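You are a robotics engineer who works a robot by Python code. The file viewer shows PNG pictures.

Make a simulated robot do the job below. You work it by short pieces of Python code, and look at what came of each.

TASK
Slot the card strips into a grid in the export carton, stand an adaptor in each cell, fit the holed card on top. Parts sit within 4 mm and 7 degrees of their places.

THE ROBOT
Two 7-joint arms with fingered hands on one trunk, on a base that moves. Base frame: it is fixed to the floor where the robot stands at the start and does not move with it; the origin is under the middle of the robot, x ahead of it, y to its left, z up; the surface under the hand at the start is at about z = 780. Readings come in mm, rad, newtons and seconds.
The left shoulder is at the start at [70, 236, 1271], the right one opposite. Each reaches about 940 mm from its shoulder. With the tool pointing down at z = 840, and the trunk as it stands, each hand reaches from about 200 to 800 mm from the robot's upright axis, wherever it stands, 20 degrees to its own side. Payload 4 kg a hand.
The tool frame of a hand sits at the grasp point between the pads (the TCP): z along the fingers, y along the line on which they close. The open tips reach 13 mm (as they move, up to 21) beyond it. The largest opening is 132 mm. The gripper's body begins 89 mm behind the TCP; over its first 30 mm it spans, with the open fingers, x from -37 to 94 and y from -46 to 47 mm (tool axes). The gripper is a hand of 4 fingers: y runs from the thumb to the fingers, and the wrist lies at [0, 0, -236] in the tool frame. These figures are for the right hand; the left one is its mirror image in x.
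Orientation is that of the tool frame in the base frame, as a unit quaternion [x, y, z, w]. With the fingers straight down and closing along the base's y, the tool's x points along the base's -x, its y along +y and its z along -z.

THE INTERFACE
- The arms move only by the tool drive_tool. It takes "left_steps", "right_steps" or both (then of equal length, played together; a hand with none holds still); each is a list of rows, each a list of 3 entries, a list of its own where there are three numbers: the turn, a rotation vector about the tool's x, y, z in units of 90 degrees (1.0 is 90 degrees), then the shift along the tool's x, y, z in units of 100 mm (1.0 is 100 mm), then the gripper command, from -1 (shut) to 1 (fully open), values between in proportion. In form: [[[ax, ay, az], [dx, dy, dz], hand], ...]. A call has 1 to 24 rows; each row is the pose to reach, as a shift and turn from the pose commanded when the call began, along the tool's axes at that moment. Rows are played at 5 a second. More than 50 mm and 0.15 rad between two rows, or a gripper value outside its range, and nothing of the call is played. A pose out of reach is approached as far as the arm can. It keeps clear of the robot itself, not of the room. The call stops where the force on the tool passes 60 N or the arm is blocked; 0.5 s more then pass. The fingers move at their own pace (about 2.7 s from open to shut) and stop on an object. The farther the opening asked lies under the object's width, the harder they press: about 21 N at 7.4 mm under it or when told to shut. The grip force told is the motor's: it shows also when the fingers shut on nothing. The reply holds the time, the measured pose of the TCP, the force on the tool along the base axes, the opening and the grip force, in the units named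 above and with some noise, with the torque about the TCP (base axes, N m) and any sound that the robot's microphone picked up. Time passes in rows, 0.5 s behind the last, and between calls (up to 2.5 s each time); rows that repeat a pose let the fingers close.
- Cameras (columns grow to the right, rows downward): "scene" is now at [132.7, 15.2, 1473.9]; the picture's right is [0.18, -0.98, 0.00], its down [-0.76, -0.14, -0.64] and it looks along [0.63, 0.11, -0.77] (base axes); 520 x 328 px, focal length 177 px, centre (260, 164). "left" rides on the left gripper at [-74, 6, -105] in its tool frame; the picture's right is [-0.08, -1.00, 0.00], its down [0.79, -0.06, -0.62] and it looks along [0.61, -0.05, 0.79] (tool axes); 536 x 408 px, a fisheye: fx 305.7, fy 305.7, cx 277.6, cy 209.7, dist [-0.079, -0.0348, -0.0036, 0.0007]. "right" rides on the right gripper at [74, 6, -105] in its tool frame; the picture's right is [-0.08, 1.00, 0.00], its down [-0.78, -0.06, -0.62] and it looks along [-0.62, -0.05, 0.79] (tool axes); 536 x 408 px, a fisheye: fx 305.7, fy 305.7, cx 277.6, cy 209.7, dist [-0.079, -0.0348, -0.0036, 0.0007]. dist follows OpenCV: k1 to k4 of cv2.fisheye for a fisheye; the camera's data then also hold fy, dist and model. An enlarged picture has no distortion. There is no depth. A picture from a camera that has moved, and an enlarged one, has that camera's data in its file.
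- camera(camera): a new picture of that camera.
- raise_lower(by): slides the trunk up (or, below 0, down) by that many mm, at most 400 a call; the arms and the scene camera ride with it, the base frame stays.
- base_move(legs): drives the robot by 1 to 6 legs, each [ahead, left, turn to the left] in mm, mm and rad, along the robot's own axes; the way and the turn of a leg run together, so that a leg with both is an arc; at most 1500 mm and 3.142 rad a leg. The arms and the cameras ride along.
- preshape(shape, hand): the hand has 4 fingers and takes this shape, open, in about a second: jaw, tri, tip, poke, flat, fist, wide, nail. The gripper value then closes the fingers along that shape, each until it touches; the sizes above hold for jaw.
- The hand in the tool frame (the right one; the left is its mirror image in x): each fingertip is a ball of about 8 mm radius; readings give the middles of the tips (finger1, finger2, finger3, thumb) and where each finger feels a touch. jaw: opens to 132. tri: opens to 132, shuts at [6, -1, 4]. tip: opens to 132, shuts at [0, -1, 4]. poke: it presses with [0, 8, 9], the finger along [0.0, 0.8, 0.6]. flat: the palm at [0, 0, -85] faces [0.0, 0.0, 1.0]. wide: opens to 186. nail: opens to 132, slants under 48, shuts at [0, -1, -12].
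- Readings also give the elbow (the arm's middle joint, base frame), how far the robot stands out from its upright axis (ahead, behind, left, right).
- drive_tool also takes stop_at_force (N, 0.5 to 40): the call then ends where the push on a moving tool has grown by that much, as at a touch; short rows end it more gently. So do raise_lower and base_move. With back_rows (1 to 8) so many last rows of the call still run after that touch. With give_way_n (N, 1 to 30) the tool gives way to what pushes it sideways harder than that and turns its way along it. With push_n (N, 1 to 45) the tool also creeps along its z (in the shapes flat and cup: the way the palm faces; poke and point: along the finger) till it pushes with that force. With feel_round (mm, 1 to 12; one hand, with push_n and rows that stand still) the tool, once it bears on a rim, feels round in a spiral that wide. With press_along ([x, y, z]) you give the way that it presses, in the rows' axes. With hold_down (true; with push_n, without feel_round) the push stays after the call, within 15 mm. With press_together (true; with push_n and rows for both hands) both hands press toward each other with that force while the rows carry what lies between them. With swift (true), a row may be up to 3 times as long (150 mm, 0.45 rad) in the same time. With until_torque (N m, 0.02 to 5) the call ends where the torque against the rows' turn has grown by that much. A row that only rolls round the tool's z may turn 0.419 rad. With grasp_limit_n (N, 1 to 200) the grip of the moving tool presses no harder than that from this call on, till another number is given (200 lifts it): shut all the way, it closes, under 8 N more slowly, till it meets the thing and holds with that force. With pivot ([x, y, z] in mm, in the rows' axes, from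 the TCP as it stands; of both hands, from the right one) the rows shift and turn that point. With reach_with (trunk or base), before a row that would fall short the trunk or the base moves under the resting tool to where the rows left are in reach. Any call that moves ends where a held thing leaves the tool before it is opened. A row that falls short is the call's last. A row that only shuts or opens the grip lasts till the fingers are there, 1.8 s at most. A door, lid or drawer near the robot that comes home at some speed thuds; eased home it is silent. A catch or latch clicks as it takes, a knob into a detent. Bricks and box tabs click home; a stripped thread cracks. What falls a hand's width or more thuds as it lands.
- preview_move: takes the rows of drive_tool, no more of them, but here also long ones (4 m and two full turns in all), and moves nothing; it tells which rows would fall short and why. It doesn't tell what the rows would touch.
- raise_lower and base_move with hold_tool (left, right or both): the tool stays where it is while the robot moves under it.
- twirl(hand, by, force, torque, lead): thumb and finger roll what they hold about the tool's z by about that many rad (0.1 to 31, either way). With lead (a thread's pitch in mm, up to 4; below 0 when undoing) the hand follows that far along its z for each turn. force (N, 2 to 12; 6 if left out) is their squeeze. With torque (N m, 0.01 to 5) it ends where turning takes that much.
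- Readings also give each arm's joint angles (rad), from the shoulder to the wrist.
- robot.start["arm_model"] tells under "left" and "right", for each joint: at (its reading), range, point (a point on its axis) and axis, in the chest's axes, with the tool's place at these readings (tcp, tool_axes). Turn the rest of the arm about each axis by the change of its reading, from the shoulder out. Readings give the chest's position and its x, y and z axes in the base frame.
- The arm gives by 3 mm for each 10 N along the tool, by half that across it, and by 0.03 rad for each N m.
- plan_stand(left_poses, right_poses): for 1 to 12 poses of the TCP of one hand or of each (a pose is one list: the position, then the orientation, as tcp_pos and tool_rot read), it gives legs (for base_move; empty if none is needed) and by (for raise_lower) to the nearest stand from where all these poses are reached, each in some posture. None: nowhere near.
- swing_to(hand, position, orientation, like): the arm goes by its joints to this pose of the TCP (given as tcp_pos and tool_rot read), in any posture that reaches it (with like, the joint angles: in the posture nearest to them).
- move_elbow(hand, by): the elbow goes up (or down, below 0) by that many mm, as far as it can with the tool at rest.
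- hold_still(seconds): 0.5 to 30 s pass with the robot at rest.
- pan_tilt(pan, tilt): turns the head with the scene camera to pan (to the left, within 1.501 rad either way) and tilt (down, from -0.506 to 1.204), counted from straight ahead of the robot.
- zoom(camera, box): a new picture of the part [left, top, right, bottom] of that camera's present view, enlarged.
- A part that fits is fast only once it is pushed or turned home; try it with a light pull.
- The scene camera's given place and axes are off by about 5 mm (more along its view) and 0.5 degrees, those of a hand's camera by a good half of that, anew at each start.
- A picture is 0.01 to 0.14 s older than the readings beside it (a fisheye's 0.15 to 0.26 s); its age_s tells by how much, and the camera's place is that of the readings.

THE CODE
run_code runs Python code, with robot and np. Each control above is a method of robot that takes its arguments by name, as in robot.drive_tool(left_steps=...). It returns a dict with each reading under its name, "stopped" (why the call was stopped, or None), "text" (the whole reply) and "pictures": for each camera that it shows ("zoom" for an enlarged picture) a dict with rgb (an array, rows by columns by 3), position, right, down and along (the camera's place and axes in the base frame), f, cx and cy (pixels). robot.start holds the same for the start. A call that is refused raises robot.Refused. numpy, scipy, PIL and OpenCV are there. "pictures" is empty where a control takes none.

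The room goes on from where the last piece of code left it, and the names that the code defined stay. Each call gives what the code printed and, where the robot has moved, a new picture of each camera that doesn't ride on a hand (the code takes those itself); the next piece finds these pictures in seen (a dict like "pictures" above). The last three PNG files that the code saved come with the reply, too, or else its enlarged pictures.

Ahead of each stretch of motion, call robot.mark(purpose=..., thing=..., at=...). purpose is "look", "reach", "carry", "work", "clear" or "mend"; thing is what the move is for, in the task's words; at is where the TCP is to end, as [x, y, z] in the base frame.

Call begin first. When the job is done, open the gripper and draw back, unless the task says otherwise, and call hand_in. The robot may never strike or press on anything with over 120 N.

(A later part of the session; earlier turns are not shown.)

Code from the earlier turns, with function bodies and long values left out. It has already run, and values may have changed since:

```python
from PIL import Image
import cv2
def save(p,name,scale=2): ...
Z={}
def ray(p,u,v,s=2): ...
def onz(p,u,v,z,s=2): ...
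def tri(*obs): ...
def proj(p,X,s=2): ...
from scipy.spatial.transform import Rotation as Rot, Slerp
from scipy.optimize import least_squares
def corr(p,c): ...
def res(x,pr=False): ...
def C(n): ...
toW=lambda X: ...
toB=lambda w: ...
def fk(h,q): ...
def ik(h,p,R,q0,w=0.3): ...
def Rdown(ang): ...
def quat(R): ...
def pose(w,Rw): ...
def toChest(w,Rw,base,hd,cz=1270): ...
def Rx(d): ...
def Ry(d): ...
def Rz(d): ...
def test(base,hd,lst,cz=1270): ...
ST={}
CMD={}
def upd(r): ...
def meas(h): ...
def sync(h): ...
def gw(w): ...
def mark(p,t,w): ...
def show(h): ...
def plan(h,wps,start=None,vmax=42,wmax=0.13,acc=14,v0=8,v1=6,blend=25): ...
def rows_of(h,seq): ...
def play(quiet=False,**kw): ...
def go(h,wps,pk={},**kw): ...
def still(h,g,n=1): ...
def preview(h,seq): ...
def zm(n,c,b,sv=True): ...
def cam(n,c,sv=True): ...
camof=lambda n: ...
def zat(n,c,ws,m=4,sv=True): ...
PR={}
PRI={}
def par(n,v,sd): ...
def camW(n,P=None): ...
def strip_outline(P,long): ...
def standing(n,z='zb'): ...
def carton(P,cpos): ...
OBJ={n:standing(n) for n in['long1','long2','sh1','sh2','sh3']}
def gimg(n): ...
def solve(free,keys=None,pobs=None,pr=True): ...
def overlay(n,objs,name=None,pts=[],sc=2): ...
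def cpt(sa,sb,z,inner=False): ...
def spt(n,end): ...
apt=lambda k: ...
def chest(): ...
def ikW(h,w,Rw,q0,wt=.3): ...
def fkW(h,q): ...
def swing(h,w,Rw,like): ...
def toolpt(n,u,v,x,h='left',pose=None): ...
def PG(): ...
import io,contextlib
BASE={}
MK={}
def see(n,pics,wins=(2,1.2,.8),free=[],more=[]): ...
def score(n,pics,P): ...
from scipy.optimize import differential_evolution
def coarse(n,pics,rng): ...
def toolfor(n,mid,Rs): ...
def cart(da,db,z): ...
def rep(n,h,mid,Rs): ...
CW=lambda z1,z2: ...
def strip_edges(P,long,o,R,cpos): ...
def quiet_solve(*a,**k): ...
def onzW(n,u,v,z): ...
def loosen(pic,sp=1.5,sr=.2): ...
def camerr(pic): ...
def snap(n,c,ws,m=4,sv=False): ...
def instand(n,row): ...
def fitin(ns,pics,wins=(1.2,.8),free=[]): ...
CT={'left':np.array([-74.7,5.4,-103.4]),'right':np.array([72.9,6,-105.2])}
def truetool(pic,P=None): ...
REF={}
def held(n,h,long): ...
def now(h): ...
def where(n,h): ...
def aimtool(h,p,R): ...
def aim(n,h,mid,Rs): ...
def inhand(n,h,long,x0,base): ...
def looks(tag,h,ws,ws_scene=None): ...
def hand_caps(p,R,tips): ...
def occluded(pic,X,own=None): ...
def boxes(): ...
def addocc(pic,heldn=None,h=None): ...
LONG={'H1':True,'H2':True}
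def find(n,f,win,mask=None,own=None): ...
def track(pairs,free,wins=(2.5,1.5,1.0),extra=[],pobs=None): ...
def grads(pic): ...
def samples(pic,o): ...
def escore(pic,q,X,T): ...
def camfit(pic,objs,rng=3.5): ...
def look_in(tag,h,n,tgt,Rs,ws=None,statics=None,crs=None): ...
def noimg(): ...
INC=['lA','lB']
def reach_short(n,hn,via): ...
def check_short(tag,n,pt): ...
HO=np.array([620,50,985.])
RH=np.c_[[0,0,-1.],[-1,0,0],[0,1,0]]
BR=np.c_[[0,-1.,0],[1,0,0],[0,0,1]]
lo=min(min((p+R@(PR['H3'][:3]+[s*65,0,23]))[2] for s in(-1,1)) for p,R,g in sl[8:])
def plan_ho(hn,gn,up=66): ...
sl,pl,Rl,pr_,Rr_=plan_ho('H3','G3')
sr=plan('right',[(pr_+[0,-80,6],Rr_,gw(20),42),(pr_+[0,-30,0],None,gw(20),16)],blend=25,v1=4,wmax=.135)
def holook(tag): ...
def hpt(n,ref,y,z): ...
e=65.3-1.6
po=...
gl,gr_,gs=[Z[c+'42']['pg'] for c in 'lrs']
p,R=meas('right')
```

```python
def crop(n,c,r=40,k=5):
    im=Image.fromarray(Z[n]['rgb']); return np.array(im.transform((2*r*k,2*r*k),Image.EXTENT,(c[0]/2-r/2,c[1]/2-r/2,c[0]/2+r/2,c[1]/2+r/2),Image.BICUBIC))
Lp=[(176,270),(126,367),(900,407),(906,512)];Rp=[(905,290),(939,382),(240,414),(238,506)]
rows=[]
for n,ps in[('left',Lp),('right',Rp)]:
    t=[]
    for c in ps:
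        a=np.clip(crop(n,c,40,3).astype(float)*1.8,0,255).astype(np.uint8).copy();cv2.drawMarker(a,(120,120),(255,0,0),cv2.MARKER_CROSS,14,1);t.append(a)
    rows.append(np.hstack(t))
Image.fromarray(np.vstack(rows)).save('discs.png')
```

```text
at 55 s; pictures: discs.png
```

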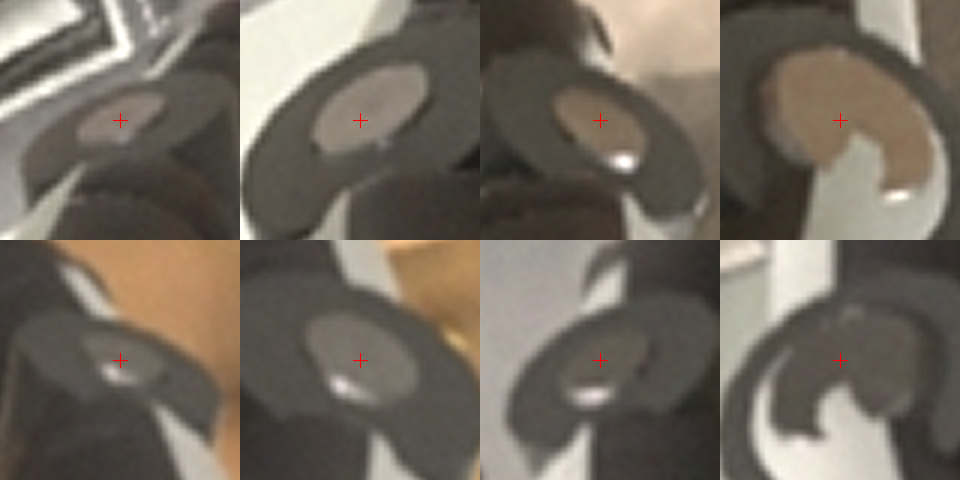

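```python
for h in['left','right']:
    D={}
    for n,z in Z.items():
        if z.get('cam')==h and 'tool' in z:
            p,R=z['tool'][h];D[z['pg']]=R.T@(toW(z['position'])-p)
    A_=np.array(list(D.values()));print(h,len(A_),A_.mean(0),A_.std(0))
Lp2=np.array(Lp)+np.array([(0,-3),(11,-11),(0,3),(12,3)])/3;Rp2=np.array(Rp)+np.array([(0,-3),(0,-4),(3,0),(3,10)])/3
def camT(h,c):
    sx=-1 if h=='left' else 1
    al=np.array([-.6155*sx,-.047,.787]);al/=np.linalg.norm(al);ri=np.array([-.0779,.997*sx,0]);ri-=al*(ri@al);ri/=np.linalg.norm(ri)
    q=dict(Z[h]);q.update(position=CT[h],right=ri,down=np.cross(al,ri),along=al);return corr(q,c)
CT['right']=CT['left']*[-1,1,1]
q=camT('left',PR['left']);TP=[]
for (u,v),x in zip(Lp2,[-32.5,-33.5,-10,-11]):
    o,d=ray(q,u,v);TP.append(o+d*(x-o[0])/d[0])
TP=np.array(TP);print(TP)
s=least_squares(lambda c:np.r_[((proj(camT('right',c),TP*[-1,1,1])-Rp2)/2).ravel(),c[:3]/6,(c[3:]-PR['right'][3:])/.15],PR['right'].copy());print(s.x,s.fun[:8],PR['right'])
qr=camT('right',s.x);print('true cams in tool',q['position'],qr['position'])
```

```text
left 17 [ -74.54    5.08 -103.73] [0.76 0.69 0.86]
right 3 [  74.35    6.44 -104.55] [0.52 0.37 0.49]
[[-32.5   69.06 -16.41]
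 [-33.5   57.02 -48.21]
 [-10.   -72.62 -12.77]
 [-11.   -58.35 -44.25]]
[-1.98  0.96 -7.27 -0.    0.1  -0.15] [ 0.74  0.42 -0.5  -0.04 -0.27 -0.71  0.01  0.2 ] [-1.61  0.75 -3.79 -0.02  0.1  -0.22]
true cams in tool [ -69.37    4.07 -100.76] [  78.57    3.71 -109.71]
at 55 s; pictures: none, as the robot has not moved
```

```python
CT['right']=np.array([74.35,6.2,-104.5])
PR['right']=np.array([-2.83,.06,-6.56,0,.1,-.15]);PRI['right']=(PR['right'].copy(),np.array([.5,.5,.5,.12,.12,.12]))
PR[gr_][:]=0
with contextlib.redirect_stdout(io.StringIO()): solve(['H3',gl,gr_,gs],[('s42','H3@s42')],po)
track([(c+'42','H3@'+c+'42') for c in 'lrs'],['H3',gl,gr_,gs],wins=(1.8,1.2,.7),pobs=po)
rep('H3','left',HO,RH);print(camerr('l42'),camerr('r42'));print(now('left')[0]-meas('left')[0],now('right')[0]-meas('right')[0])
overlay('s42',['H3@s42'],pts=[now(h)[0]+now(h)[1]@t for h in['left','right'] for t in np.array(ST[h+'_fingertips'])])
m,Rs_=where('H3','left'); pr2,Rr2=aimtool('right',*toolfor('G3',m,Rs_)); print(pr2,pr2-CMD['right'][0],now('right')[0]-CMD['right'][0],now('left')[0]-CMD['left'][0])
```

```text
H3 [10.88 -3.12 17.62  7.6   0.52  1.5 ] +- [0.53 0.06 0.57 0.11 0.22 0.05]
l42/H3@l42 85 0.31; r42/H3@r42 62 0.26; s42/H3@s42 103 0.38
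H3 mid [618.89  52.56 983.59] off [-1.11  2.56 -1.41] rot off [ 0.92 -1.96  0.14]
(array([-0.95,  0.58,  0.67]), array([ 0.07, -0.13,  0.03])) (array([-0.93, -1.5 ,  0.49]), array([ 0.01,  0.12, -0.  ]))
[0.09 2.7  1.06] [-0.17 -0.95  0.29]
[630.19  37.28 984.17] [-1.11 35.96 -1.32] [ 0.03 -3.37  0.  ] [-1.34  2.35 -0.83]
at 55 s; pictures: s42_o.png
```

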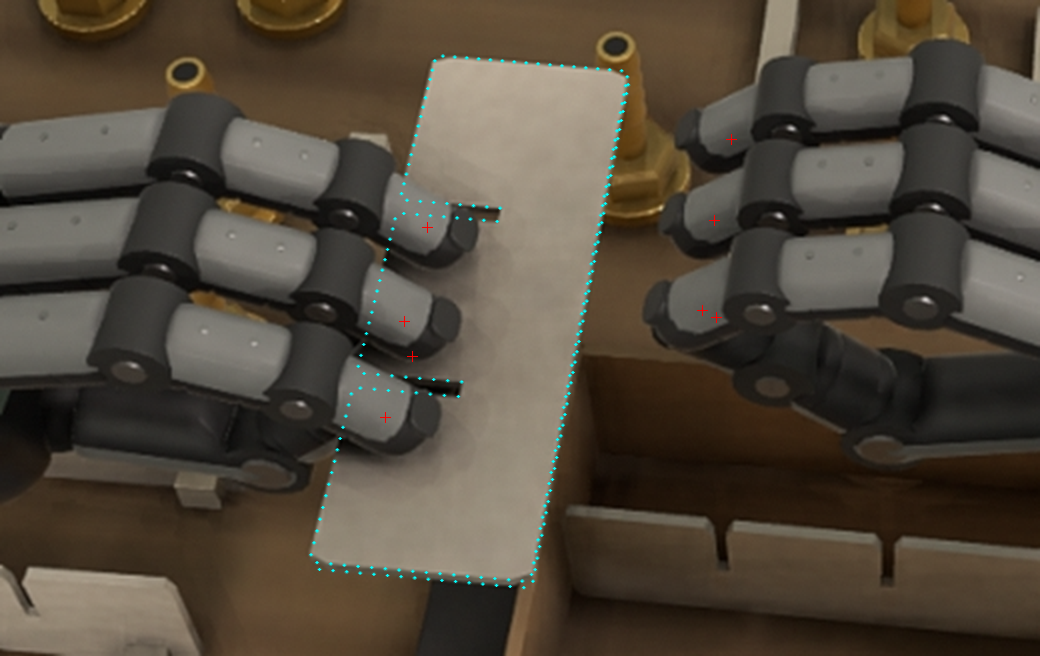

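```python
PR['G3'][:3]=[11.3,-2.8,19.7]
pr2,Rr2=aimtool('right',*toolfor('G3',m,Rs_)); pr2=pr2+[0,-4,0]
mark('reach','short card strip',pr2)
seq=plan('right',[(pr2,Rr2,gw(16))],vmax=8,v0=6,v1=2)
play(right=seq+[seq[-1]]*2)
def hofit(tag,n,h,prev=None):
    holook(tag); gs_=[Z[c+tag]['pg'] for c in 'lrs']
    for c in 'lr': PRI[Z[c+tag]['pg']]=(np.zeros(6),np.array([1.5]*3+[.15]*3))
    for c in 'lrs': OBJ[n+'@'+c+tag]=MK[n](c+tag)
    own=h[0]+tag; oth=('r' if h=='left' else 'l')+tag
    # strip against its own hand first, then the hand in the scene picture, then the other camera
    i_t={pic:samples(pic,n+'@'+pic) for pic in(own,oth,'s'+tag)}
    def sc(P,pics):
        t=0
        for pic in pics:
            q=camW(pic,P);E,_=OBJ[n+'@'+pic](P,q['position']);i,tt=i_t[pic];d=E[i,1]-E[i,0]
            t+=escore(pic,q,E[i,0]+tt[:,None]*d,d/np.linalg.norm(d,axis=1)[:,None])
        return -t
    x0=PR[n].copy();go_=Z[own]['pg'];rg=np.array([1.5,1.5,1.5,2.5,1,1.5])
    s=differential_evolution(lambda x:sc({**PR,n:x0+x[:6]*rg,go_:np.r_[x[6:]*2.5,0,0,0]},[own,'s'+tag]),[(-1,1)]*9,popsize=10,maxiter=70,tol=.003,seed=2,polish=False)
    PR[n]=x0+s.x[:6]*rg;PR[go_]=np.r_[s.x[6:]*2.5,0,0,0];PRI[n]=(PR[n].copy(),PRI[n][1])
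    with contextlib.redirect_stdout(io.StringIO()): track([(p,n+'@'+p) for p in(own,'s'+tag)],[n,go_,gs_[2]],wins=(1.2,.8),pobs=[])
    camfit(oth,[n+'@'+oth],rng=3)
    track([(c+tag,n+'@'+c+tag) for c in 'lrs'],[n]+gs_,wins=(1.,.7),pobs=[])
    m,Rs_=where(n,h); o='right' if h=='left' else 'left'; p,R=now(o)
    print('strip',m,'in',o,'tool',R.T@(m-p),np.degrees(Rot.from_matrix(R.T@Rs_@(BR if o=='right' else Rdown(180).T).T).as_rotvec()))
    print('true-cmd',now('left')[0]-CMD['left'][0],now('right')[0]-CMD['right'][0],'true-read',now('left')[0]-meas('left')[0],now('right')[0]-meas('right')[0])
    return m,Rs_
m,Rs_=hofit('43','H3','left')
overlay('r43',['H3@r43']);overlay('s43',['H3@s43'],pts=[now(h)[0]+now(h)[1]@t for h in['left','right'] for t in np.array(ST[h+'_fingertips'])])
```

```text
right W[628.21  31.41 984.3 ] err[-1.98 -0.66  0.09] rot[-0.01  0.11 -0.31] F[0.92 0.81 0.4 ] open 16.9 gf 0.1 q[ 0.88  0.58 -1.57  1.67  0.06  0.63  0.88] stop=None t=56.8
  | left_touch: [[-22.6, 0.4, 5.5], [0.6, 0.1, 5.1], [23.2, 1.6, 3.6], [0.5, -3.0, 4.1]]
camfit r43 [ 0.34 -1.76  0.74] [-0.01  0.31 -0.02] [('H3@r43', 92)]
H3 [10.2  -3.16 17.75  7.63  0.74  1.52] +- [1.24 0.11 1.07 0.11 0.22 0.06]
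l43/H3@l43 86 0.22; r43/H3@r43 92 0.33; s43/H3@s43 64 0.19
strip [618.93  52.95 983.27] in right tool [10.71 -3.82 23.18] [ 6.63  0.36 -0.29]
true-cmd [-0.62  2.86 -1.16] [-0.58 -2.6   0.12] true-read [0.77 3.01 0.83] [ 1.4  -1.94  0.04]
at 57 s; pictures: scene, r43_o.png, s43_o.png
```

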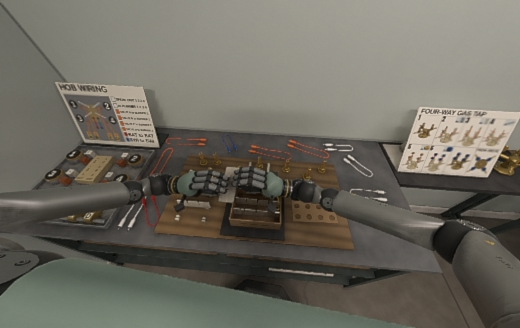

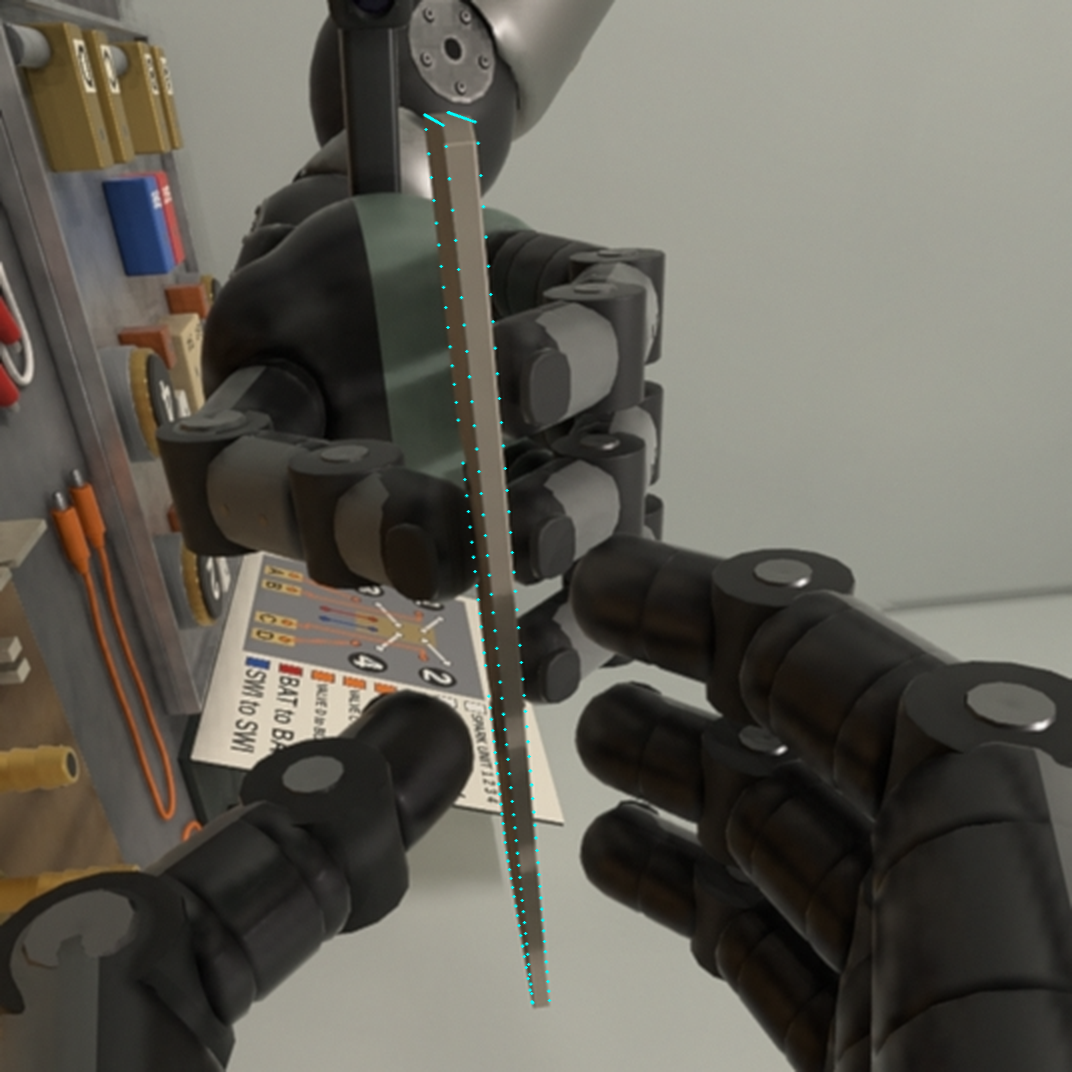

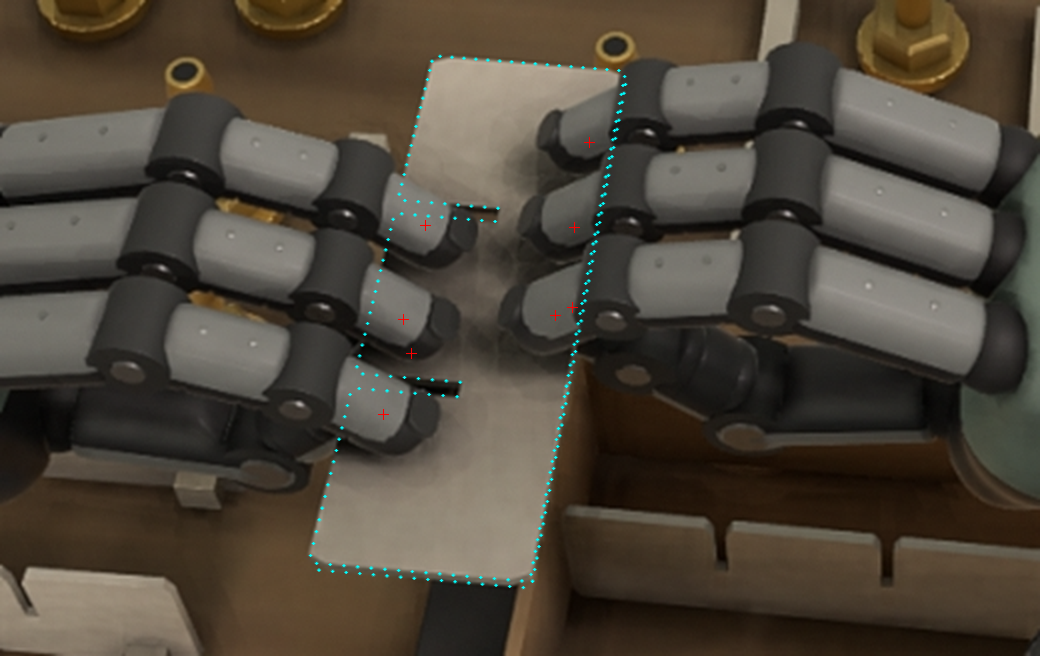

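```python
PR['G3'][:3]=[11.3,-3.0,19.8]
pr3,Rr3=aimtool('right',*toolfor('G3',m,Rs_)); p0=CMD['right'][0]; print(pr3-p0)
play(right=[((p0+pr3)/2,Rr3,gw(16)),(pr3,Rr3,gw(16)),(pr3,Rr3,-1),(pr3,Rr3,-1)],grasp_limit_n=15)
show('left');print(ST['right_fingertips'])
```

```text
[ 0.72  3.52 -0.24]
right W[628.75  35.29 984.4 ] err[-2.16 -0.3   0.43] rot[-0.    0.   -0.27] F[ 0.34 -0.29 -0.3 ] open 0.9 gf 15.3 q[ 0.89  0.57 -1.57  1.66  0.05  0.63  0.87] stop=None t=59.0
  | left_touch: [[-23.4, -0.8, 4.4], [0.3, -0.4, 4.8], [23.3, 1.4, 4.2], [-0.3, -1.9, 3.2]]
  | right_touch: [[22.5, 0.7, 4.4], [-0.2, 0.5, 3.7], [-23.5, 0.3, 3.8], [-0.3, -1.8, 4.0]]
left W[608.04  67.72 983.7 ] err[-1.45 -0.44 -1.69] rot[-0.24 -0.06 -0.51] F[-0.04 -1.02  0.7 ] open 0.0 gf 14.7 q[ 0.68  1.28 -1.47  1.82  0.22  1.06  0.96] stop=None t=59.0
[[23.7, 6.7, 5.3], [-0.1, 6.7, 5.3], [-22.4, 6.7, 4.9], [-0.4, -9.1, 3.1]]
at 59 s; pictures: scene
```

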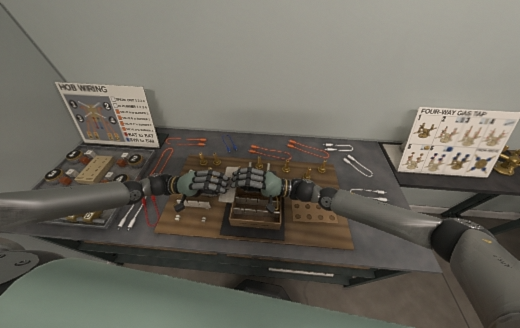

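```python
RS0=np.c_[[0,-1.,0],[-1,0,0],[0,0,-1]]
def RSc(y=0): return Rz(PR['carton'][2]+y)@RS0
def after_ho(gn,db,nxt,hn,left_to=None):
    pL,RL=CMD['left']; pR,RR=CMD['right']
    ph,Rh=toolfor(gn,cart(-.4,db,885),RSc()); pf,_=toolfor(gn,cart(-.4,db,824.3),RSc())
    mark('clear','short card strip',pL+[0,34,0])
    play(quiet=True,left=[(pL,RL,gw(16))]*2)
    if nxt:
        a,b,y,_=PR[nxt]; LONG[hn]=False; inhand(hn,'left',False,[10.5,-2.7,18,6.8,0,0],Rdown(180).T)
        pt,Rt=toolfor(hn,[a,b,PR['zb'][0]+22.9],Rz(y))
        sl=plan('left',[(pL+[0,34,0],None,gw(16),20),(pt+[0,0,66],Rt,gw(16),42),(pt+[0,0,30],Rt,gw(16),22)],blend=22,v1=6,wmax=.146)
    else: sl,pt,Rt=left_to(pL,RL)
    sr=plan('right',[(pR+[0,-14,0],None,-1,7),(ph+[0,0,25],Rh,-1,36),(ph,Rh,-1,10)],blend=18,v0=3,v1=3,wmax=.125)
    print(len(sl),len(sr)); n=min(24,max(len(sl),len(sr)+3))
    mark('carry','short card strip',pf)
    play(left=sl,right=sr+[sr[-1]]*(n-len(sr)))
    return pt,Rt
ptL,RtL=after_ho('G3',-.1,'sh2','H4')
CWs=lambda db,z2:[cart(-70,min(93,db+60),850),cart(70,min(93,db+60),850),cart(-70,max(-93,db-60),850),cart(70,max(-93,db-60),850),cart(-65,db,z2),cart(65,db,z2)]
look_in('44','right','G3',cart(-.4,-.1,885),RSc(),ws=CWs(0,908),crs=[2,2,2,3,1.5,1.5])
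overlay('r44',['G3@r44','carton','lA','lB']);overlay('s44',['G3@s44','carton','lA','lB'])
```

```text
| right_touch: [[23.0, 0.7, 3.7], [-0.3, 1.4, 3.5], [-23.4, 0.7, 4.3], [-0.2, -1.8, 4.2]]
20 21
left W[618.21 231.06 856.9 ] err[ 0.68  1.21 -3.03] rot[-0.42 -0.14 -0.25] F[ 0.61 -0.46 -0.6 ] open 15.0 gf 0.0 q[ 1.79  1.03 -2.21  1.98 -1.17  0.02 -0.59] stop=None t=65.4
right W[628.75 -34.8  905.1 ] err[-2.45 -1.09  0.09] rot[ 0.19 -0.1  -0.04] F[ 0.03 -0.32  0.4 ] open 0.7 gf 14.5 q[ 1.66  0.09 -1.85  1.71 -1.17  0.04  1.54] stop=None t=65.4
  | right_touch: [[22.7, 1.5, 3.4], [-0.5, 0.5, 3.6], [-23.3, 1.6, 4.0], [0.3, -1.9, 3.9]]
camfit r44 [-0.38  0.24 -1.1 ] [-0.11 -0.03  0.03] [('carton', 162), ('lA', 142), ('lB', 96)]
coarse [11.78 -2.84 18.61  7.34 -0.6  -0.01] 1595
G3 [11.45 -2.59 18.77  7.03 -1.34  0.07] +- [1.11 0.09 1.48 0.14 1.19 0.07]
r44/G3@r44 87 0.15; s44/G3@s44 62 0.15; r44/carton 159 0.31; r44/lA 141 0.15; r44/lB 95 0.22; s44/carton 299 0.17; s44/lA 153 0.22; s44/lB 125 0.25
G3 mid [619.38 -33.63 886.48] off [-0.51  0.78  1.48] rot off [-0.53 -1.45 -0.17]
true-read [2.05 1.58 0.34] true-cmd [-0.4   0.49  0.43]
at 65 s; pictures: scene, r44_o.png, s44_o.png
```

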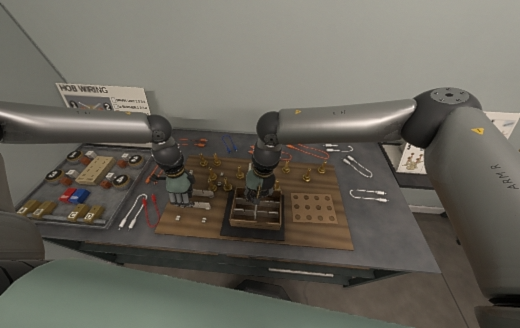

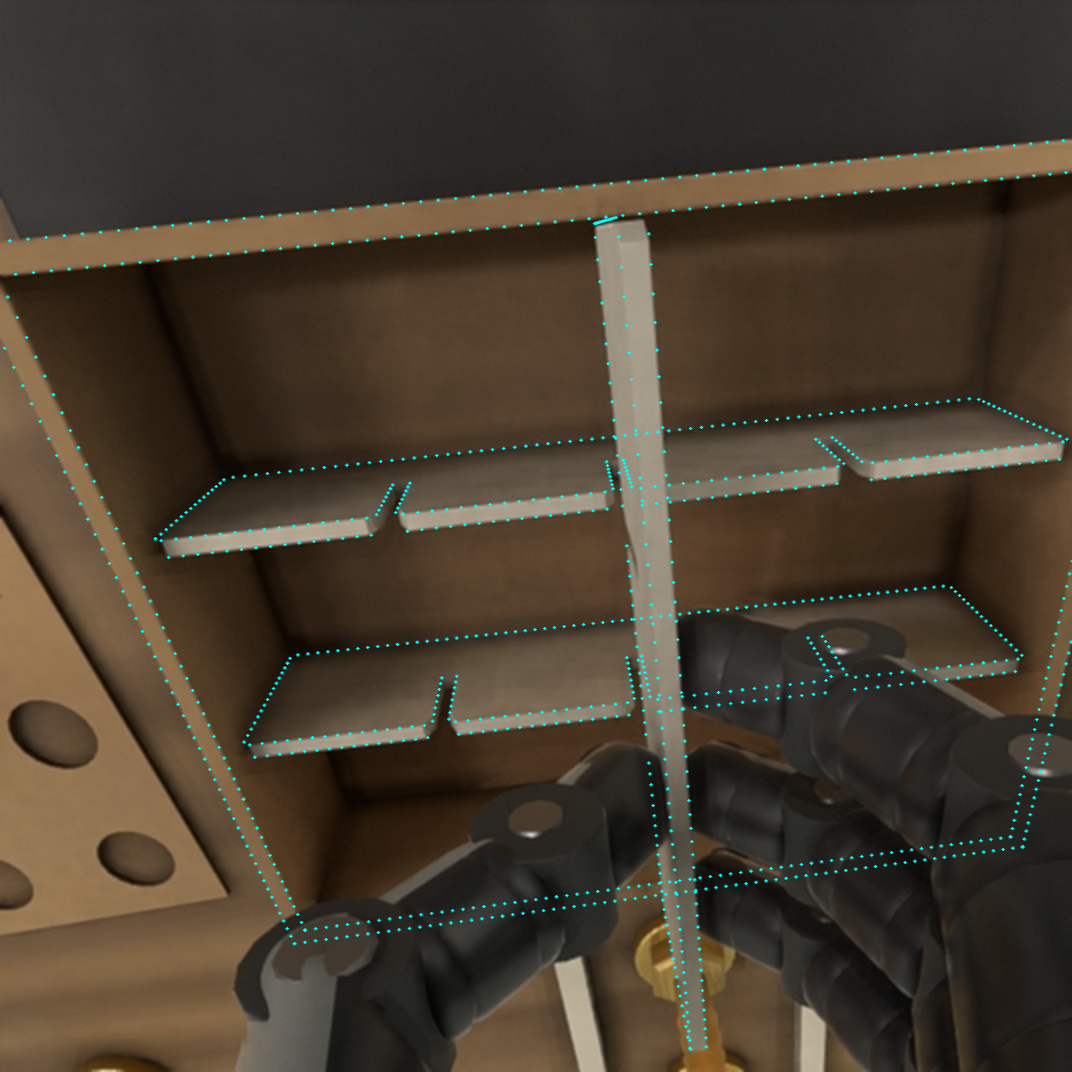

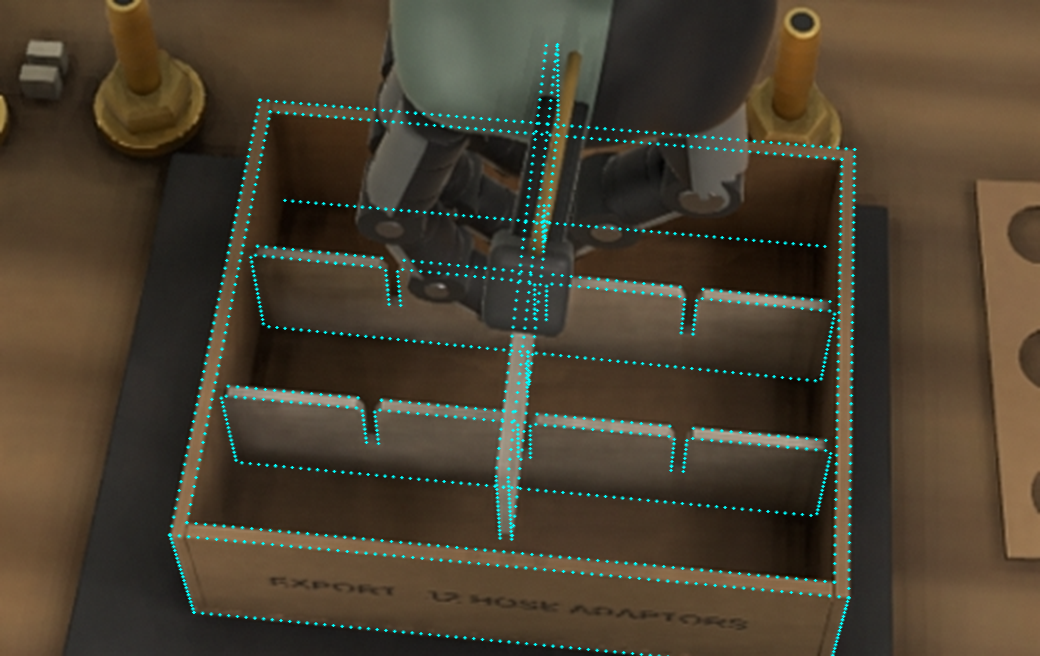

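```python
def ends_view(tag,n):
    m,R=where(n,'right'); 
    near=[m+R@[0,65,s*23] for s in(-1,1)]; far=[m+R@[0,-65,-23]]
    snap('re'+tag,'right',near+[near[0]+[10,0,0]],m=10);snap('rf'+tag,'right',far,m=22);snap('se'+tag,'scene',near+[near[0]+[25,0,0],near[1]+[-6,0,-8]],m=4)
    ims=[]
    for p in['re','rf','se']:
        pic=p+tag;OBJ[n+'@'+pic]=MK[n](pic)
        pts=[m+R@[0,y,z] for y,z in[(e,-22.85),(65.3,-21.2),(65.3,21.2),(-e,-22.85)]]
        overlay(pic,[],pts=pts)
ends_view('44','G3')
```

```text
at 65 s; pictures: re44_o.png, rf44_o.png, se44_o.png
```

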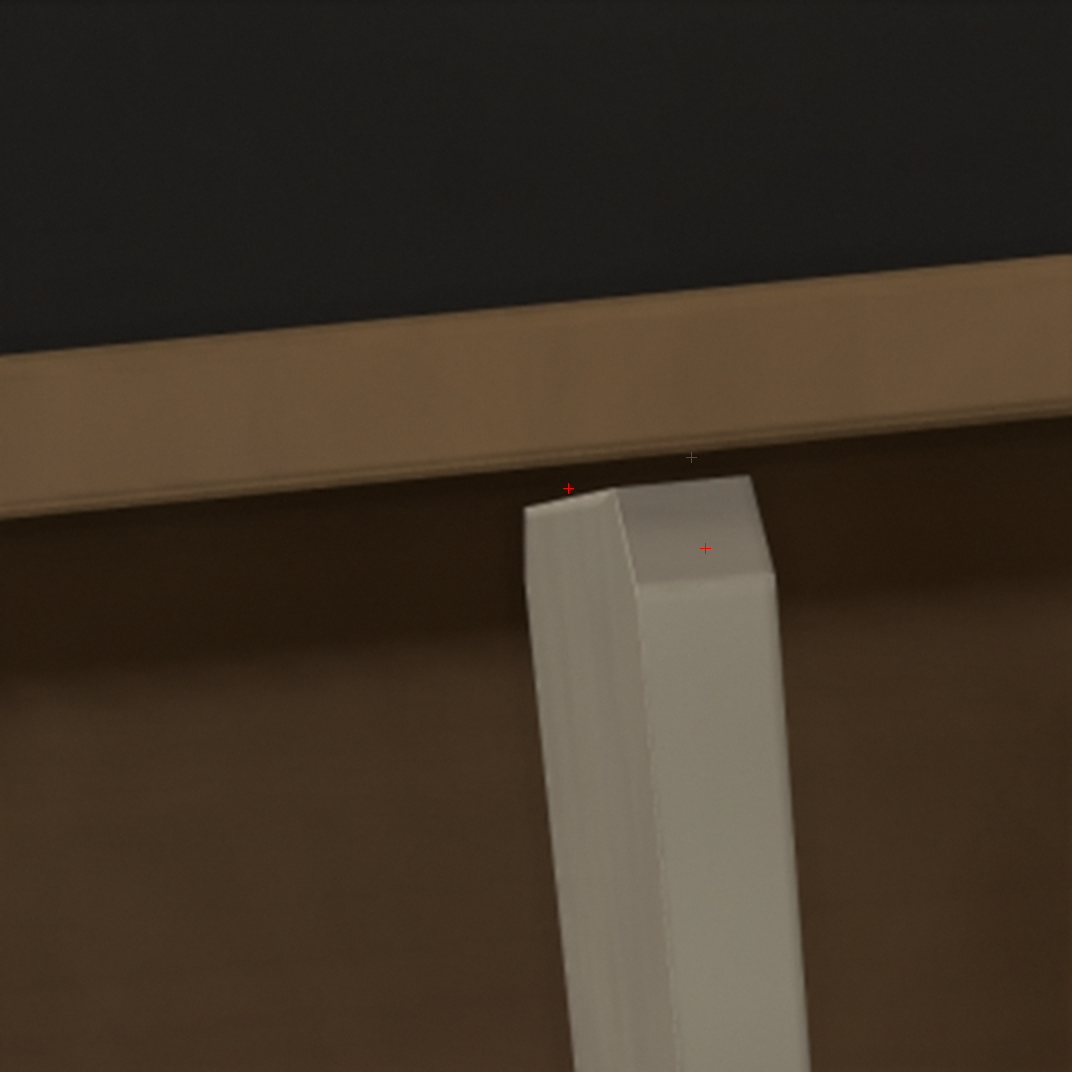

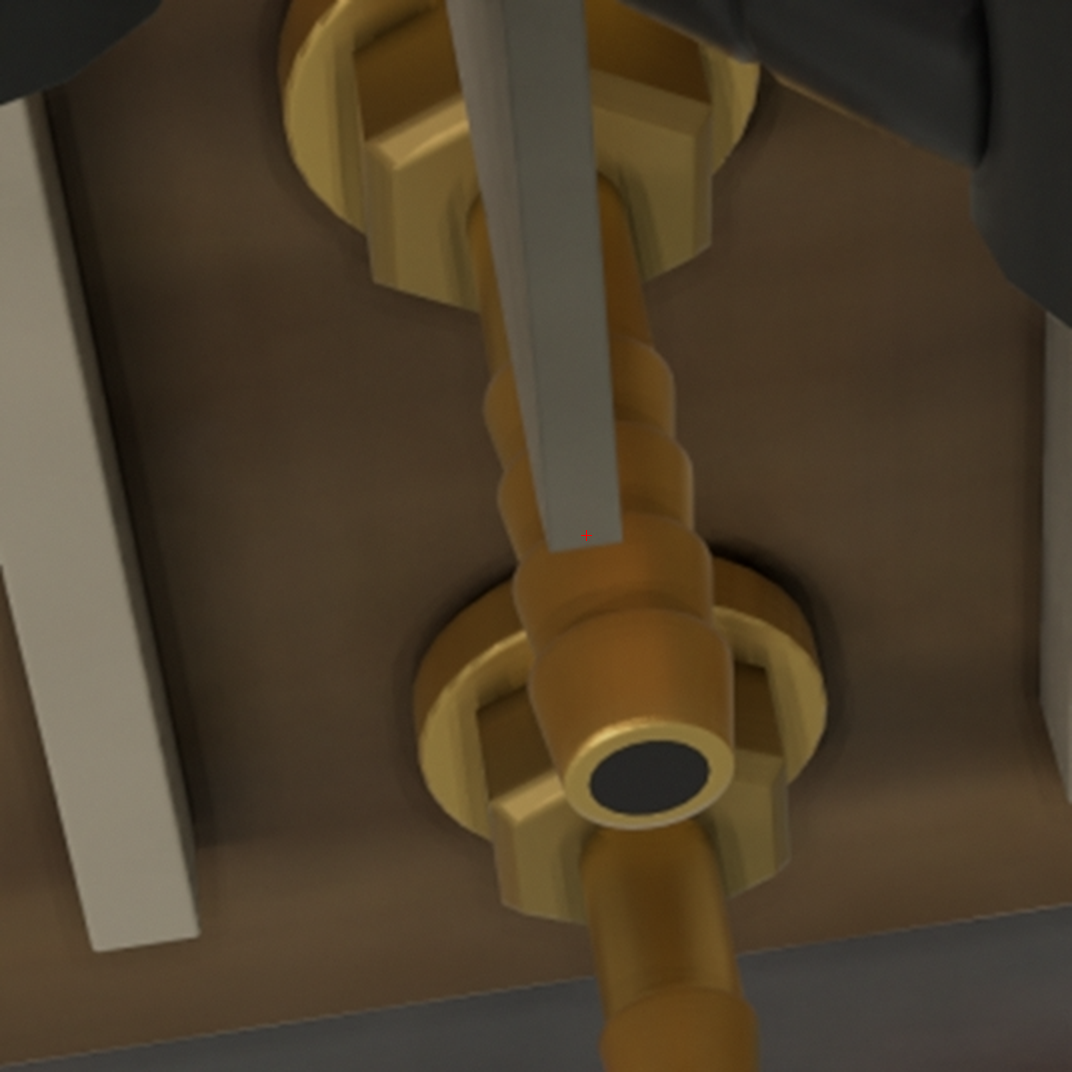

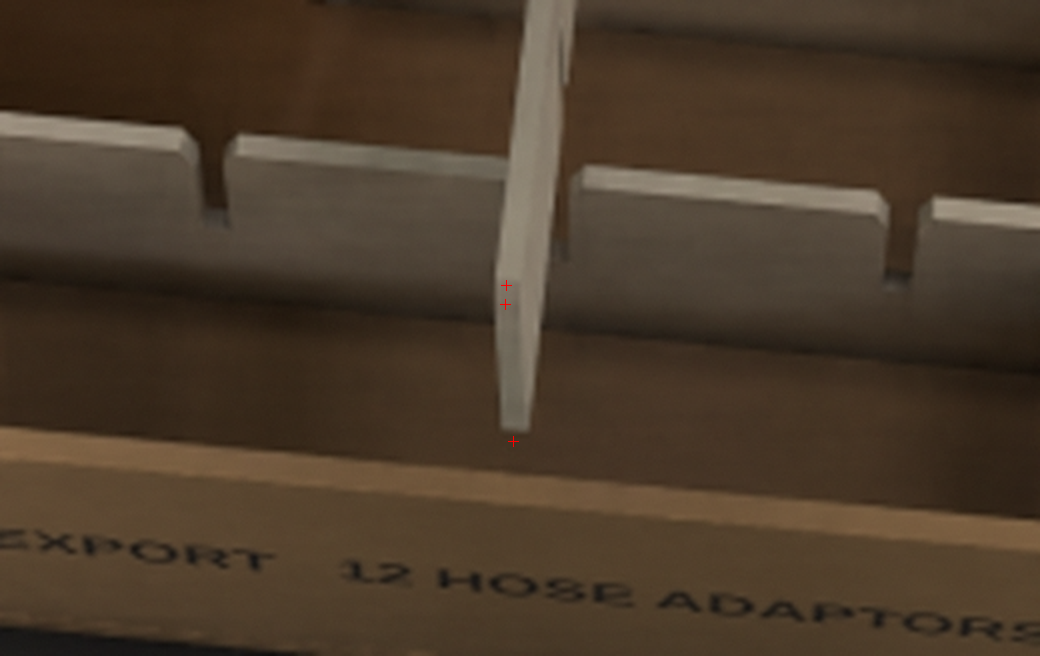

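```python
def hp3(n,ref,x,y,z):
    def f(P):
        p,R=truetool(ref,P);v=P[n];Rs=R@Rot.from_rotvec(np.radians(v[3:])).as_matrix()@BASE[n]
        return p+R@v[:3]+Rs@np.array([x,y,z])
    return f
def endfit(tag,n,pts,tgt,Rs):
    ref='r'+tag; loc={'ch':(0,63.4,-22.85),'top':(0,65.25,-21.0),'botL':(1.5,65.25,21.0),'botR':(-1.5,65.25,21.0),'bot':(0,65.25,21.0),'far':(0,-63.4,-22.85)}
    po=[(p+tag,hp3(n,ref,*loc[k]),u,v) for p,k,u,v in pts]
    prs=[(c+tag,o) for c in 'rs' for o in[n+'@'+c+tag,'carton']+INC]
    solve([n,Z['r'+tag]['pg'],Z['s'+tag]['pg']],prs,po); rep(n,'right',tgt,Rs); print('true-cmd',now('right')[0]-CMD['right'][0])
endfit('44','G3',[('re','ch',706,578),('re','top',683,482),('re','botL',525,508),('rf','far',585,545),('se','ch',509,277),('se','bot',515,430)],cart(-.4,-.1,885),RSc())
```

```text
G3 [11.16 -2.56 18.29  6.8  -1.38  0.05] +- [0.03 0.04 0.12 0.07 0.07 0.03]
r44/G3@r44 87 0.24; r44/carton 159 0.31; r44/lA 141 0.20; r44/lB 95 0.21; s44/G3@s44 62 0.25; s44/carton 299 0.19; s44/lA 153 0.20; s44/lB 125 0.24; re44/(706, 578) 2 3.65; re44/(683, 482) 2 4.60; se44/(515, 430) 2 3.83
G3 mid [619.73 -33.64 887.04] off [-0.16  0.78  2.04] rot off [-0.3  -1.42 -0.14]
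true-cmd [-0.32  0.51  0.5 ]
at 65 s; pictures: none, as the robot has not moved
```

```python
def lower_to(gn,db,z,da=-.4,y=-.2,v=3,hold=2,**kw):
    pa,Ra=aim(gn,'right',cart(da,db,z),RSc(y)); p0=CMD['right'][0]
    seq=plan('right',[(np.r_[pa[:2],p0[2]-min(2.5,(p0[2]-pa[2])/3)],Ra,-1,2),(pa,Ra,-1,v)],v0=2,v1=1.5,blend=1)
    return play(right=seq+[seq[-1]]*hold,**kw)
def tighten(n): PRI[n]=(PR[n].copy(),np.array([.25,.5,.25,1,.2,.5]))
tighten('G3')
lower_to('G3',-.1,872,stop_at_force=3)
look_in('45','right','G3',cart(-.4,-.1,872),RSc(-.2),ws=CWs(0,895))
overlay('r45',['G3@r45','carton','lA','lB'])
```

```text
right W[631.33 -33.48 888.1 ] err[-0.48  1.13 -1.59] rot[ 0.15 -0.27 -0.03] F[-0.58 -1.09  0.5 ] open 0.7 gf 15.0 q[ 1.62  0.09 -1.87  1.67 -1.16  0.05  1.51] stop=None t=67.8
  | right_touch: [[22.4, 1.5, 3.5], [0.4, 0.5, 3.5], [-22.7, 0.5, 4.2], [-0.7, -1.9, 3.8]]
camfit r45 [ 0.69  1.95 -0.79] [-0.05 -0.01  0.05] [('carton', 145), ('lA', 139), ('lB', 80)]
G3 [11.2  -2.82 18.3   7.08 -1.39  0.04] +- [0.24 0.05 0.25 0.12 0.2  0.06]
r45/G3@r45 90 0.13; s45/G3@s45 67 0.13; r45/carton 146 0.27; r45/lA 138 0.15; r45/lB 84 0.23; s45/carton 301 0.18; s45/lA 152 0.19; s45/lB 108 0.26
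G3 mid [620.5  -33.9  870.41] off [ 0.61  0.51 -1.59] rot off [-0.23 -0.24  0.03]
true-read [0.73 0.14 0.59] true-cmd [ 0.26  1.27 -1.01]
at 68 s; pictures: scene, r45_o.png
```

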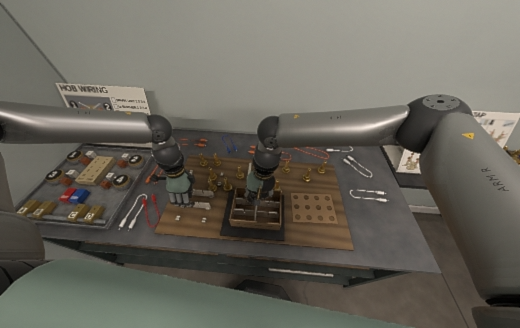

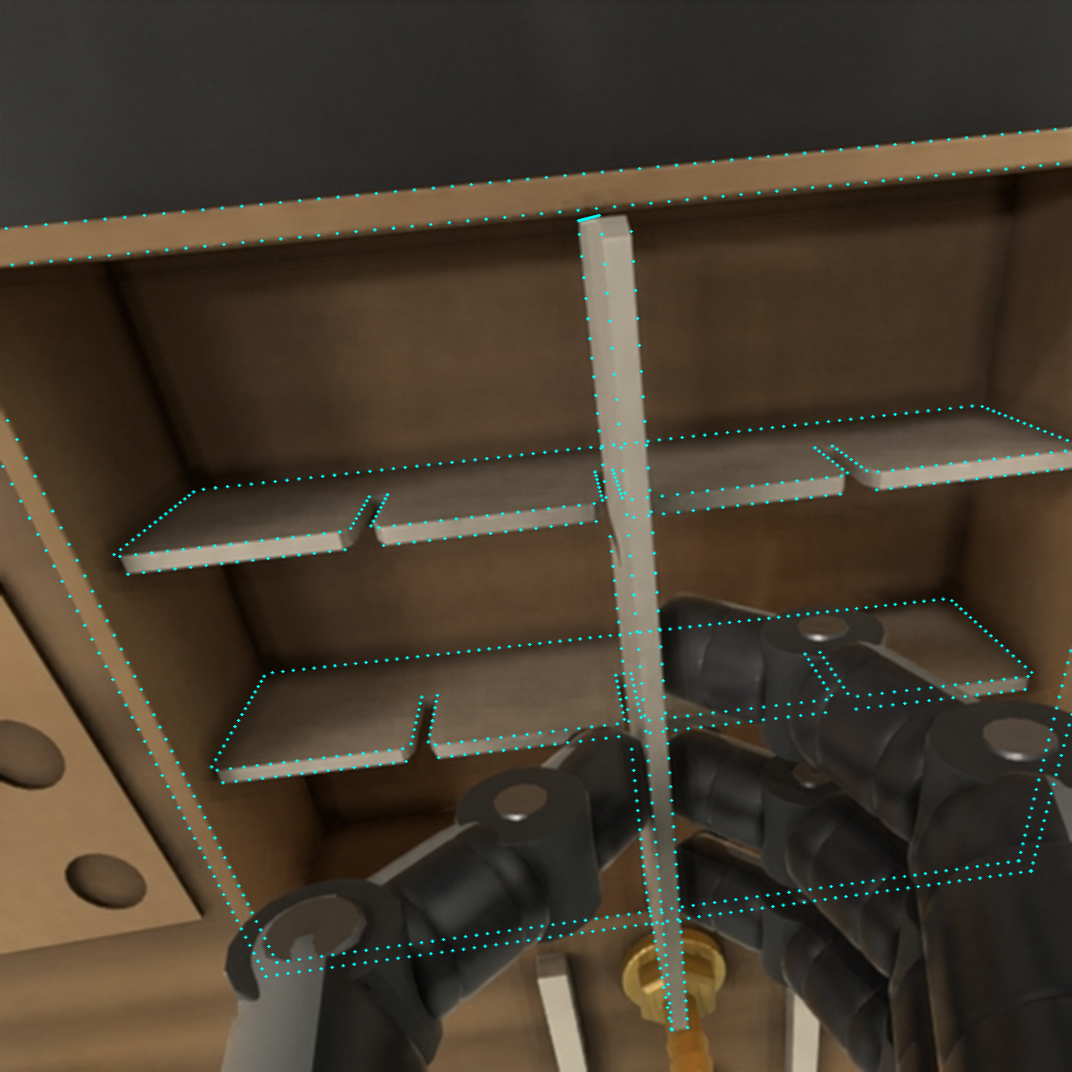

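```python
def insert(gn,db,da=-.5,y=-.2,zend=825.2):
    pa,Ra=aim(gn,'right',cart(da,db,zend),RSc(y)); p0=CMD['right'][0]
    mark('work','short card strip',pa)
    seq=[(np.r_[pa[:2],p0[2]],Ra,-1)]+plan('right',[(np.r_[pa[:2],p0[2]-8],Ra,-1,1.5),(pa+[0,0,10],Ra,-1,4),(pa,Ra,-1,2)],start=(np.r_[pa[:2],p0[2]],Ra),v0=1,v1=1,blend=1)
    print(len(seq))
    r=play(right=seq+[seq[-1]]*min(2,max(0,24-len(seq))),stop_at_force=5); print(r.get('right_mean force')); return r
insert('G3',-.1)
look_in('46','right','G3',cart(-.4,-.1,824.2),RSc(-.2),ws=CWs(0,855))
overlay('r46',['G3@r46','carton','lA','lB']);overlay('s46',['G3@s46','carton','lA','lB'])
```

```text
19
right W[629.2  -34.19 847.4 ] err[-1.98  1.    2.96] rot[-0.24  0.09 -0.07] F[0.24 0.15 0.2 ] open 1.2 gf 15.4 q[ 1.55  0.06 -1.93  1.6  -1.1   0.01  1.46] stop=None t=72.2
  | right_touch: [[23.1, 0.0, 4.3], [0.4, 0.7, 3.7], [-23.0, 1.7, 3.2], [0.1, -1.9, 4.2]]
[0.02, 0.3, -0.05]
camfit r46 [ 0.02  1.34 -1.4 ] [-0.16 -0.1   0.05] [('carton', 149), ('lA', 137), ('lB', 39)]
G3 [11.17 -2.76 18.28  6.04 -1.38 -0.89] +- [0.25 0.08 0.25 0.18 0.2  0.09]
r46/G3@r46 83 0.21; s46/G3@s46 32 0.56; r46/carton 149 0.34; r46/lA 139 0.48; r46/lB 36 0.87; s46/carton 308 0.28; s46/lA 145 0.51; s46/lB 40 0.74
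G3 mid [619.67 -34.11 827.3 ] off [-0.23  0.3   3.1 ] rot off [0.57 0.25 0.87]
true-read [ 2.17  0.65 -1.95] true-cmd [0.19 1.65 1.01]
at 72 s; pictures: scene, r46_o.png, s46_o.png
```

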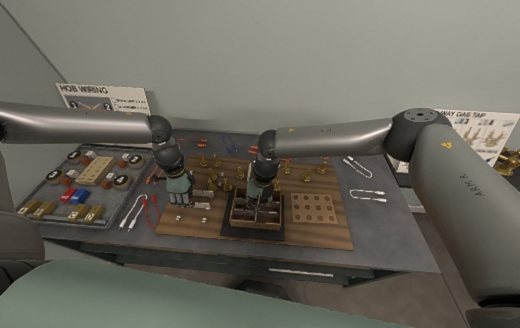

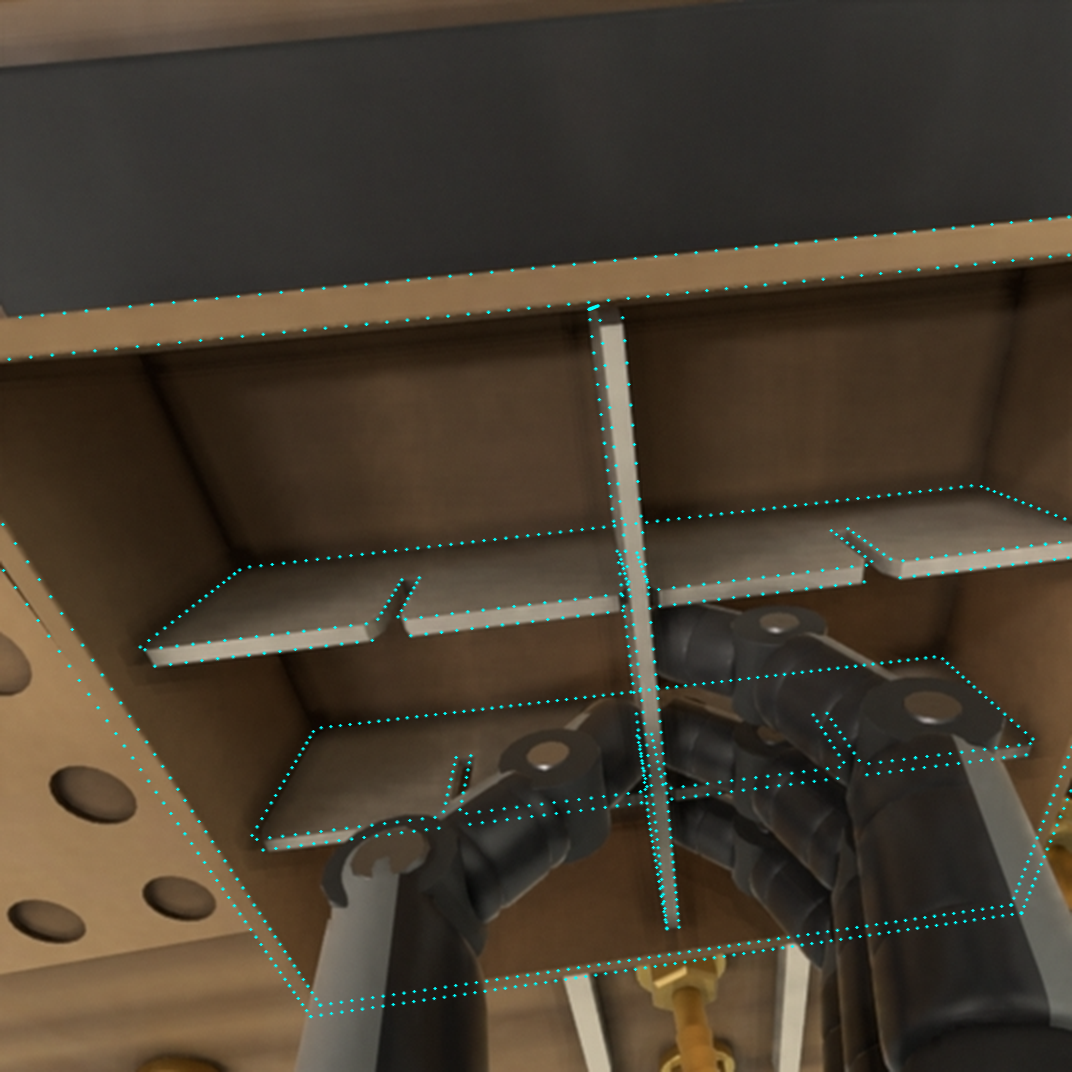

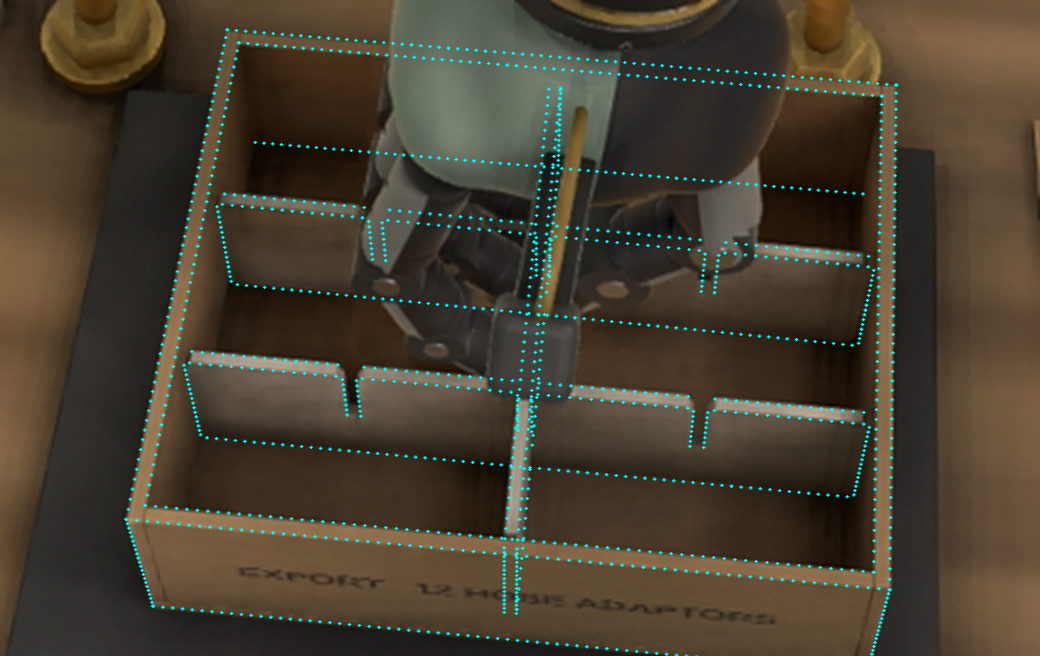

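```python
def home(dz):
    p0,R=CMD['right']; n=max(3,int(np.ceil(dz/.8)))
    r=play(right=[(p0-[0,0,dz*(k+1)/n],R,-1) for k in range(n)]+[(p0-[0,0,dz],R,-1)]*2,stop_at_force=4); print(r.get('right_mean force'))
home(4.0)
look_in('47','right','G3',cart(-.4,-.1,824.2),RSc(-.2),ws=CWs(0,855)); noimg()
```

```text
right W[629.26 -35.23 842.9 ] err[-1.92 -0.04  2.46] rot[-0.15 -0.15  0.02] F[1.16 0.13 2.5 ] open 1.2 gf 14.9 q[ 1.55  0.06 -1.93  1.6  -1.09  0.    1.46] stop=None t=73.8
  | right_touch: [[23.2, 0.0, 4.2], [-0.4, 1.0, 3.3], [-22.9, 1.2, 3.7], [-0.3, -2.6, 3.8]]
[0.58, 0.4, 2.66]
camfit r47 [ 1.19  0.8  -0.43] [-0.08 -0.08  0.03] [('carton', 149), ('lA', 141), ('lB', 31)]
G3 [11.16 -2.65 18.26  5.38 -1.38 -0.87] +- [0.25 0.19 0.25 0.46 0.2  0.11]
r47/G3@r47 60 0.21; s47/G3@s47 29 0.54; r47/carton 150 0.27; r47/lA 141 0.22; r47/lB 28 0.95; s47/carton 311 0.26; s47/lA 136 0.45; s47/lB 54 0.68
G3 mid [618.95 -34.13 824.67] off [-0.94  0.29  0.47] rot off [ 1.49 -0.03  0.96]
true-read [ 1.31  1.51 -0.06] true-cmd [-0.61  1.47  2.39]
at 74 s; pictures: scene, none.png
```

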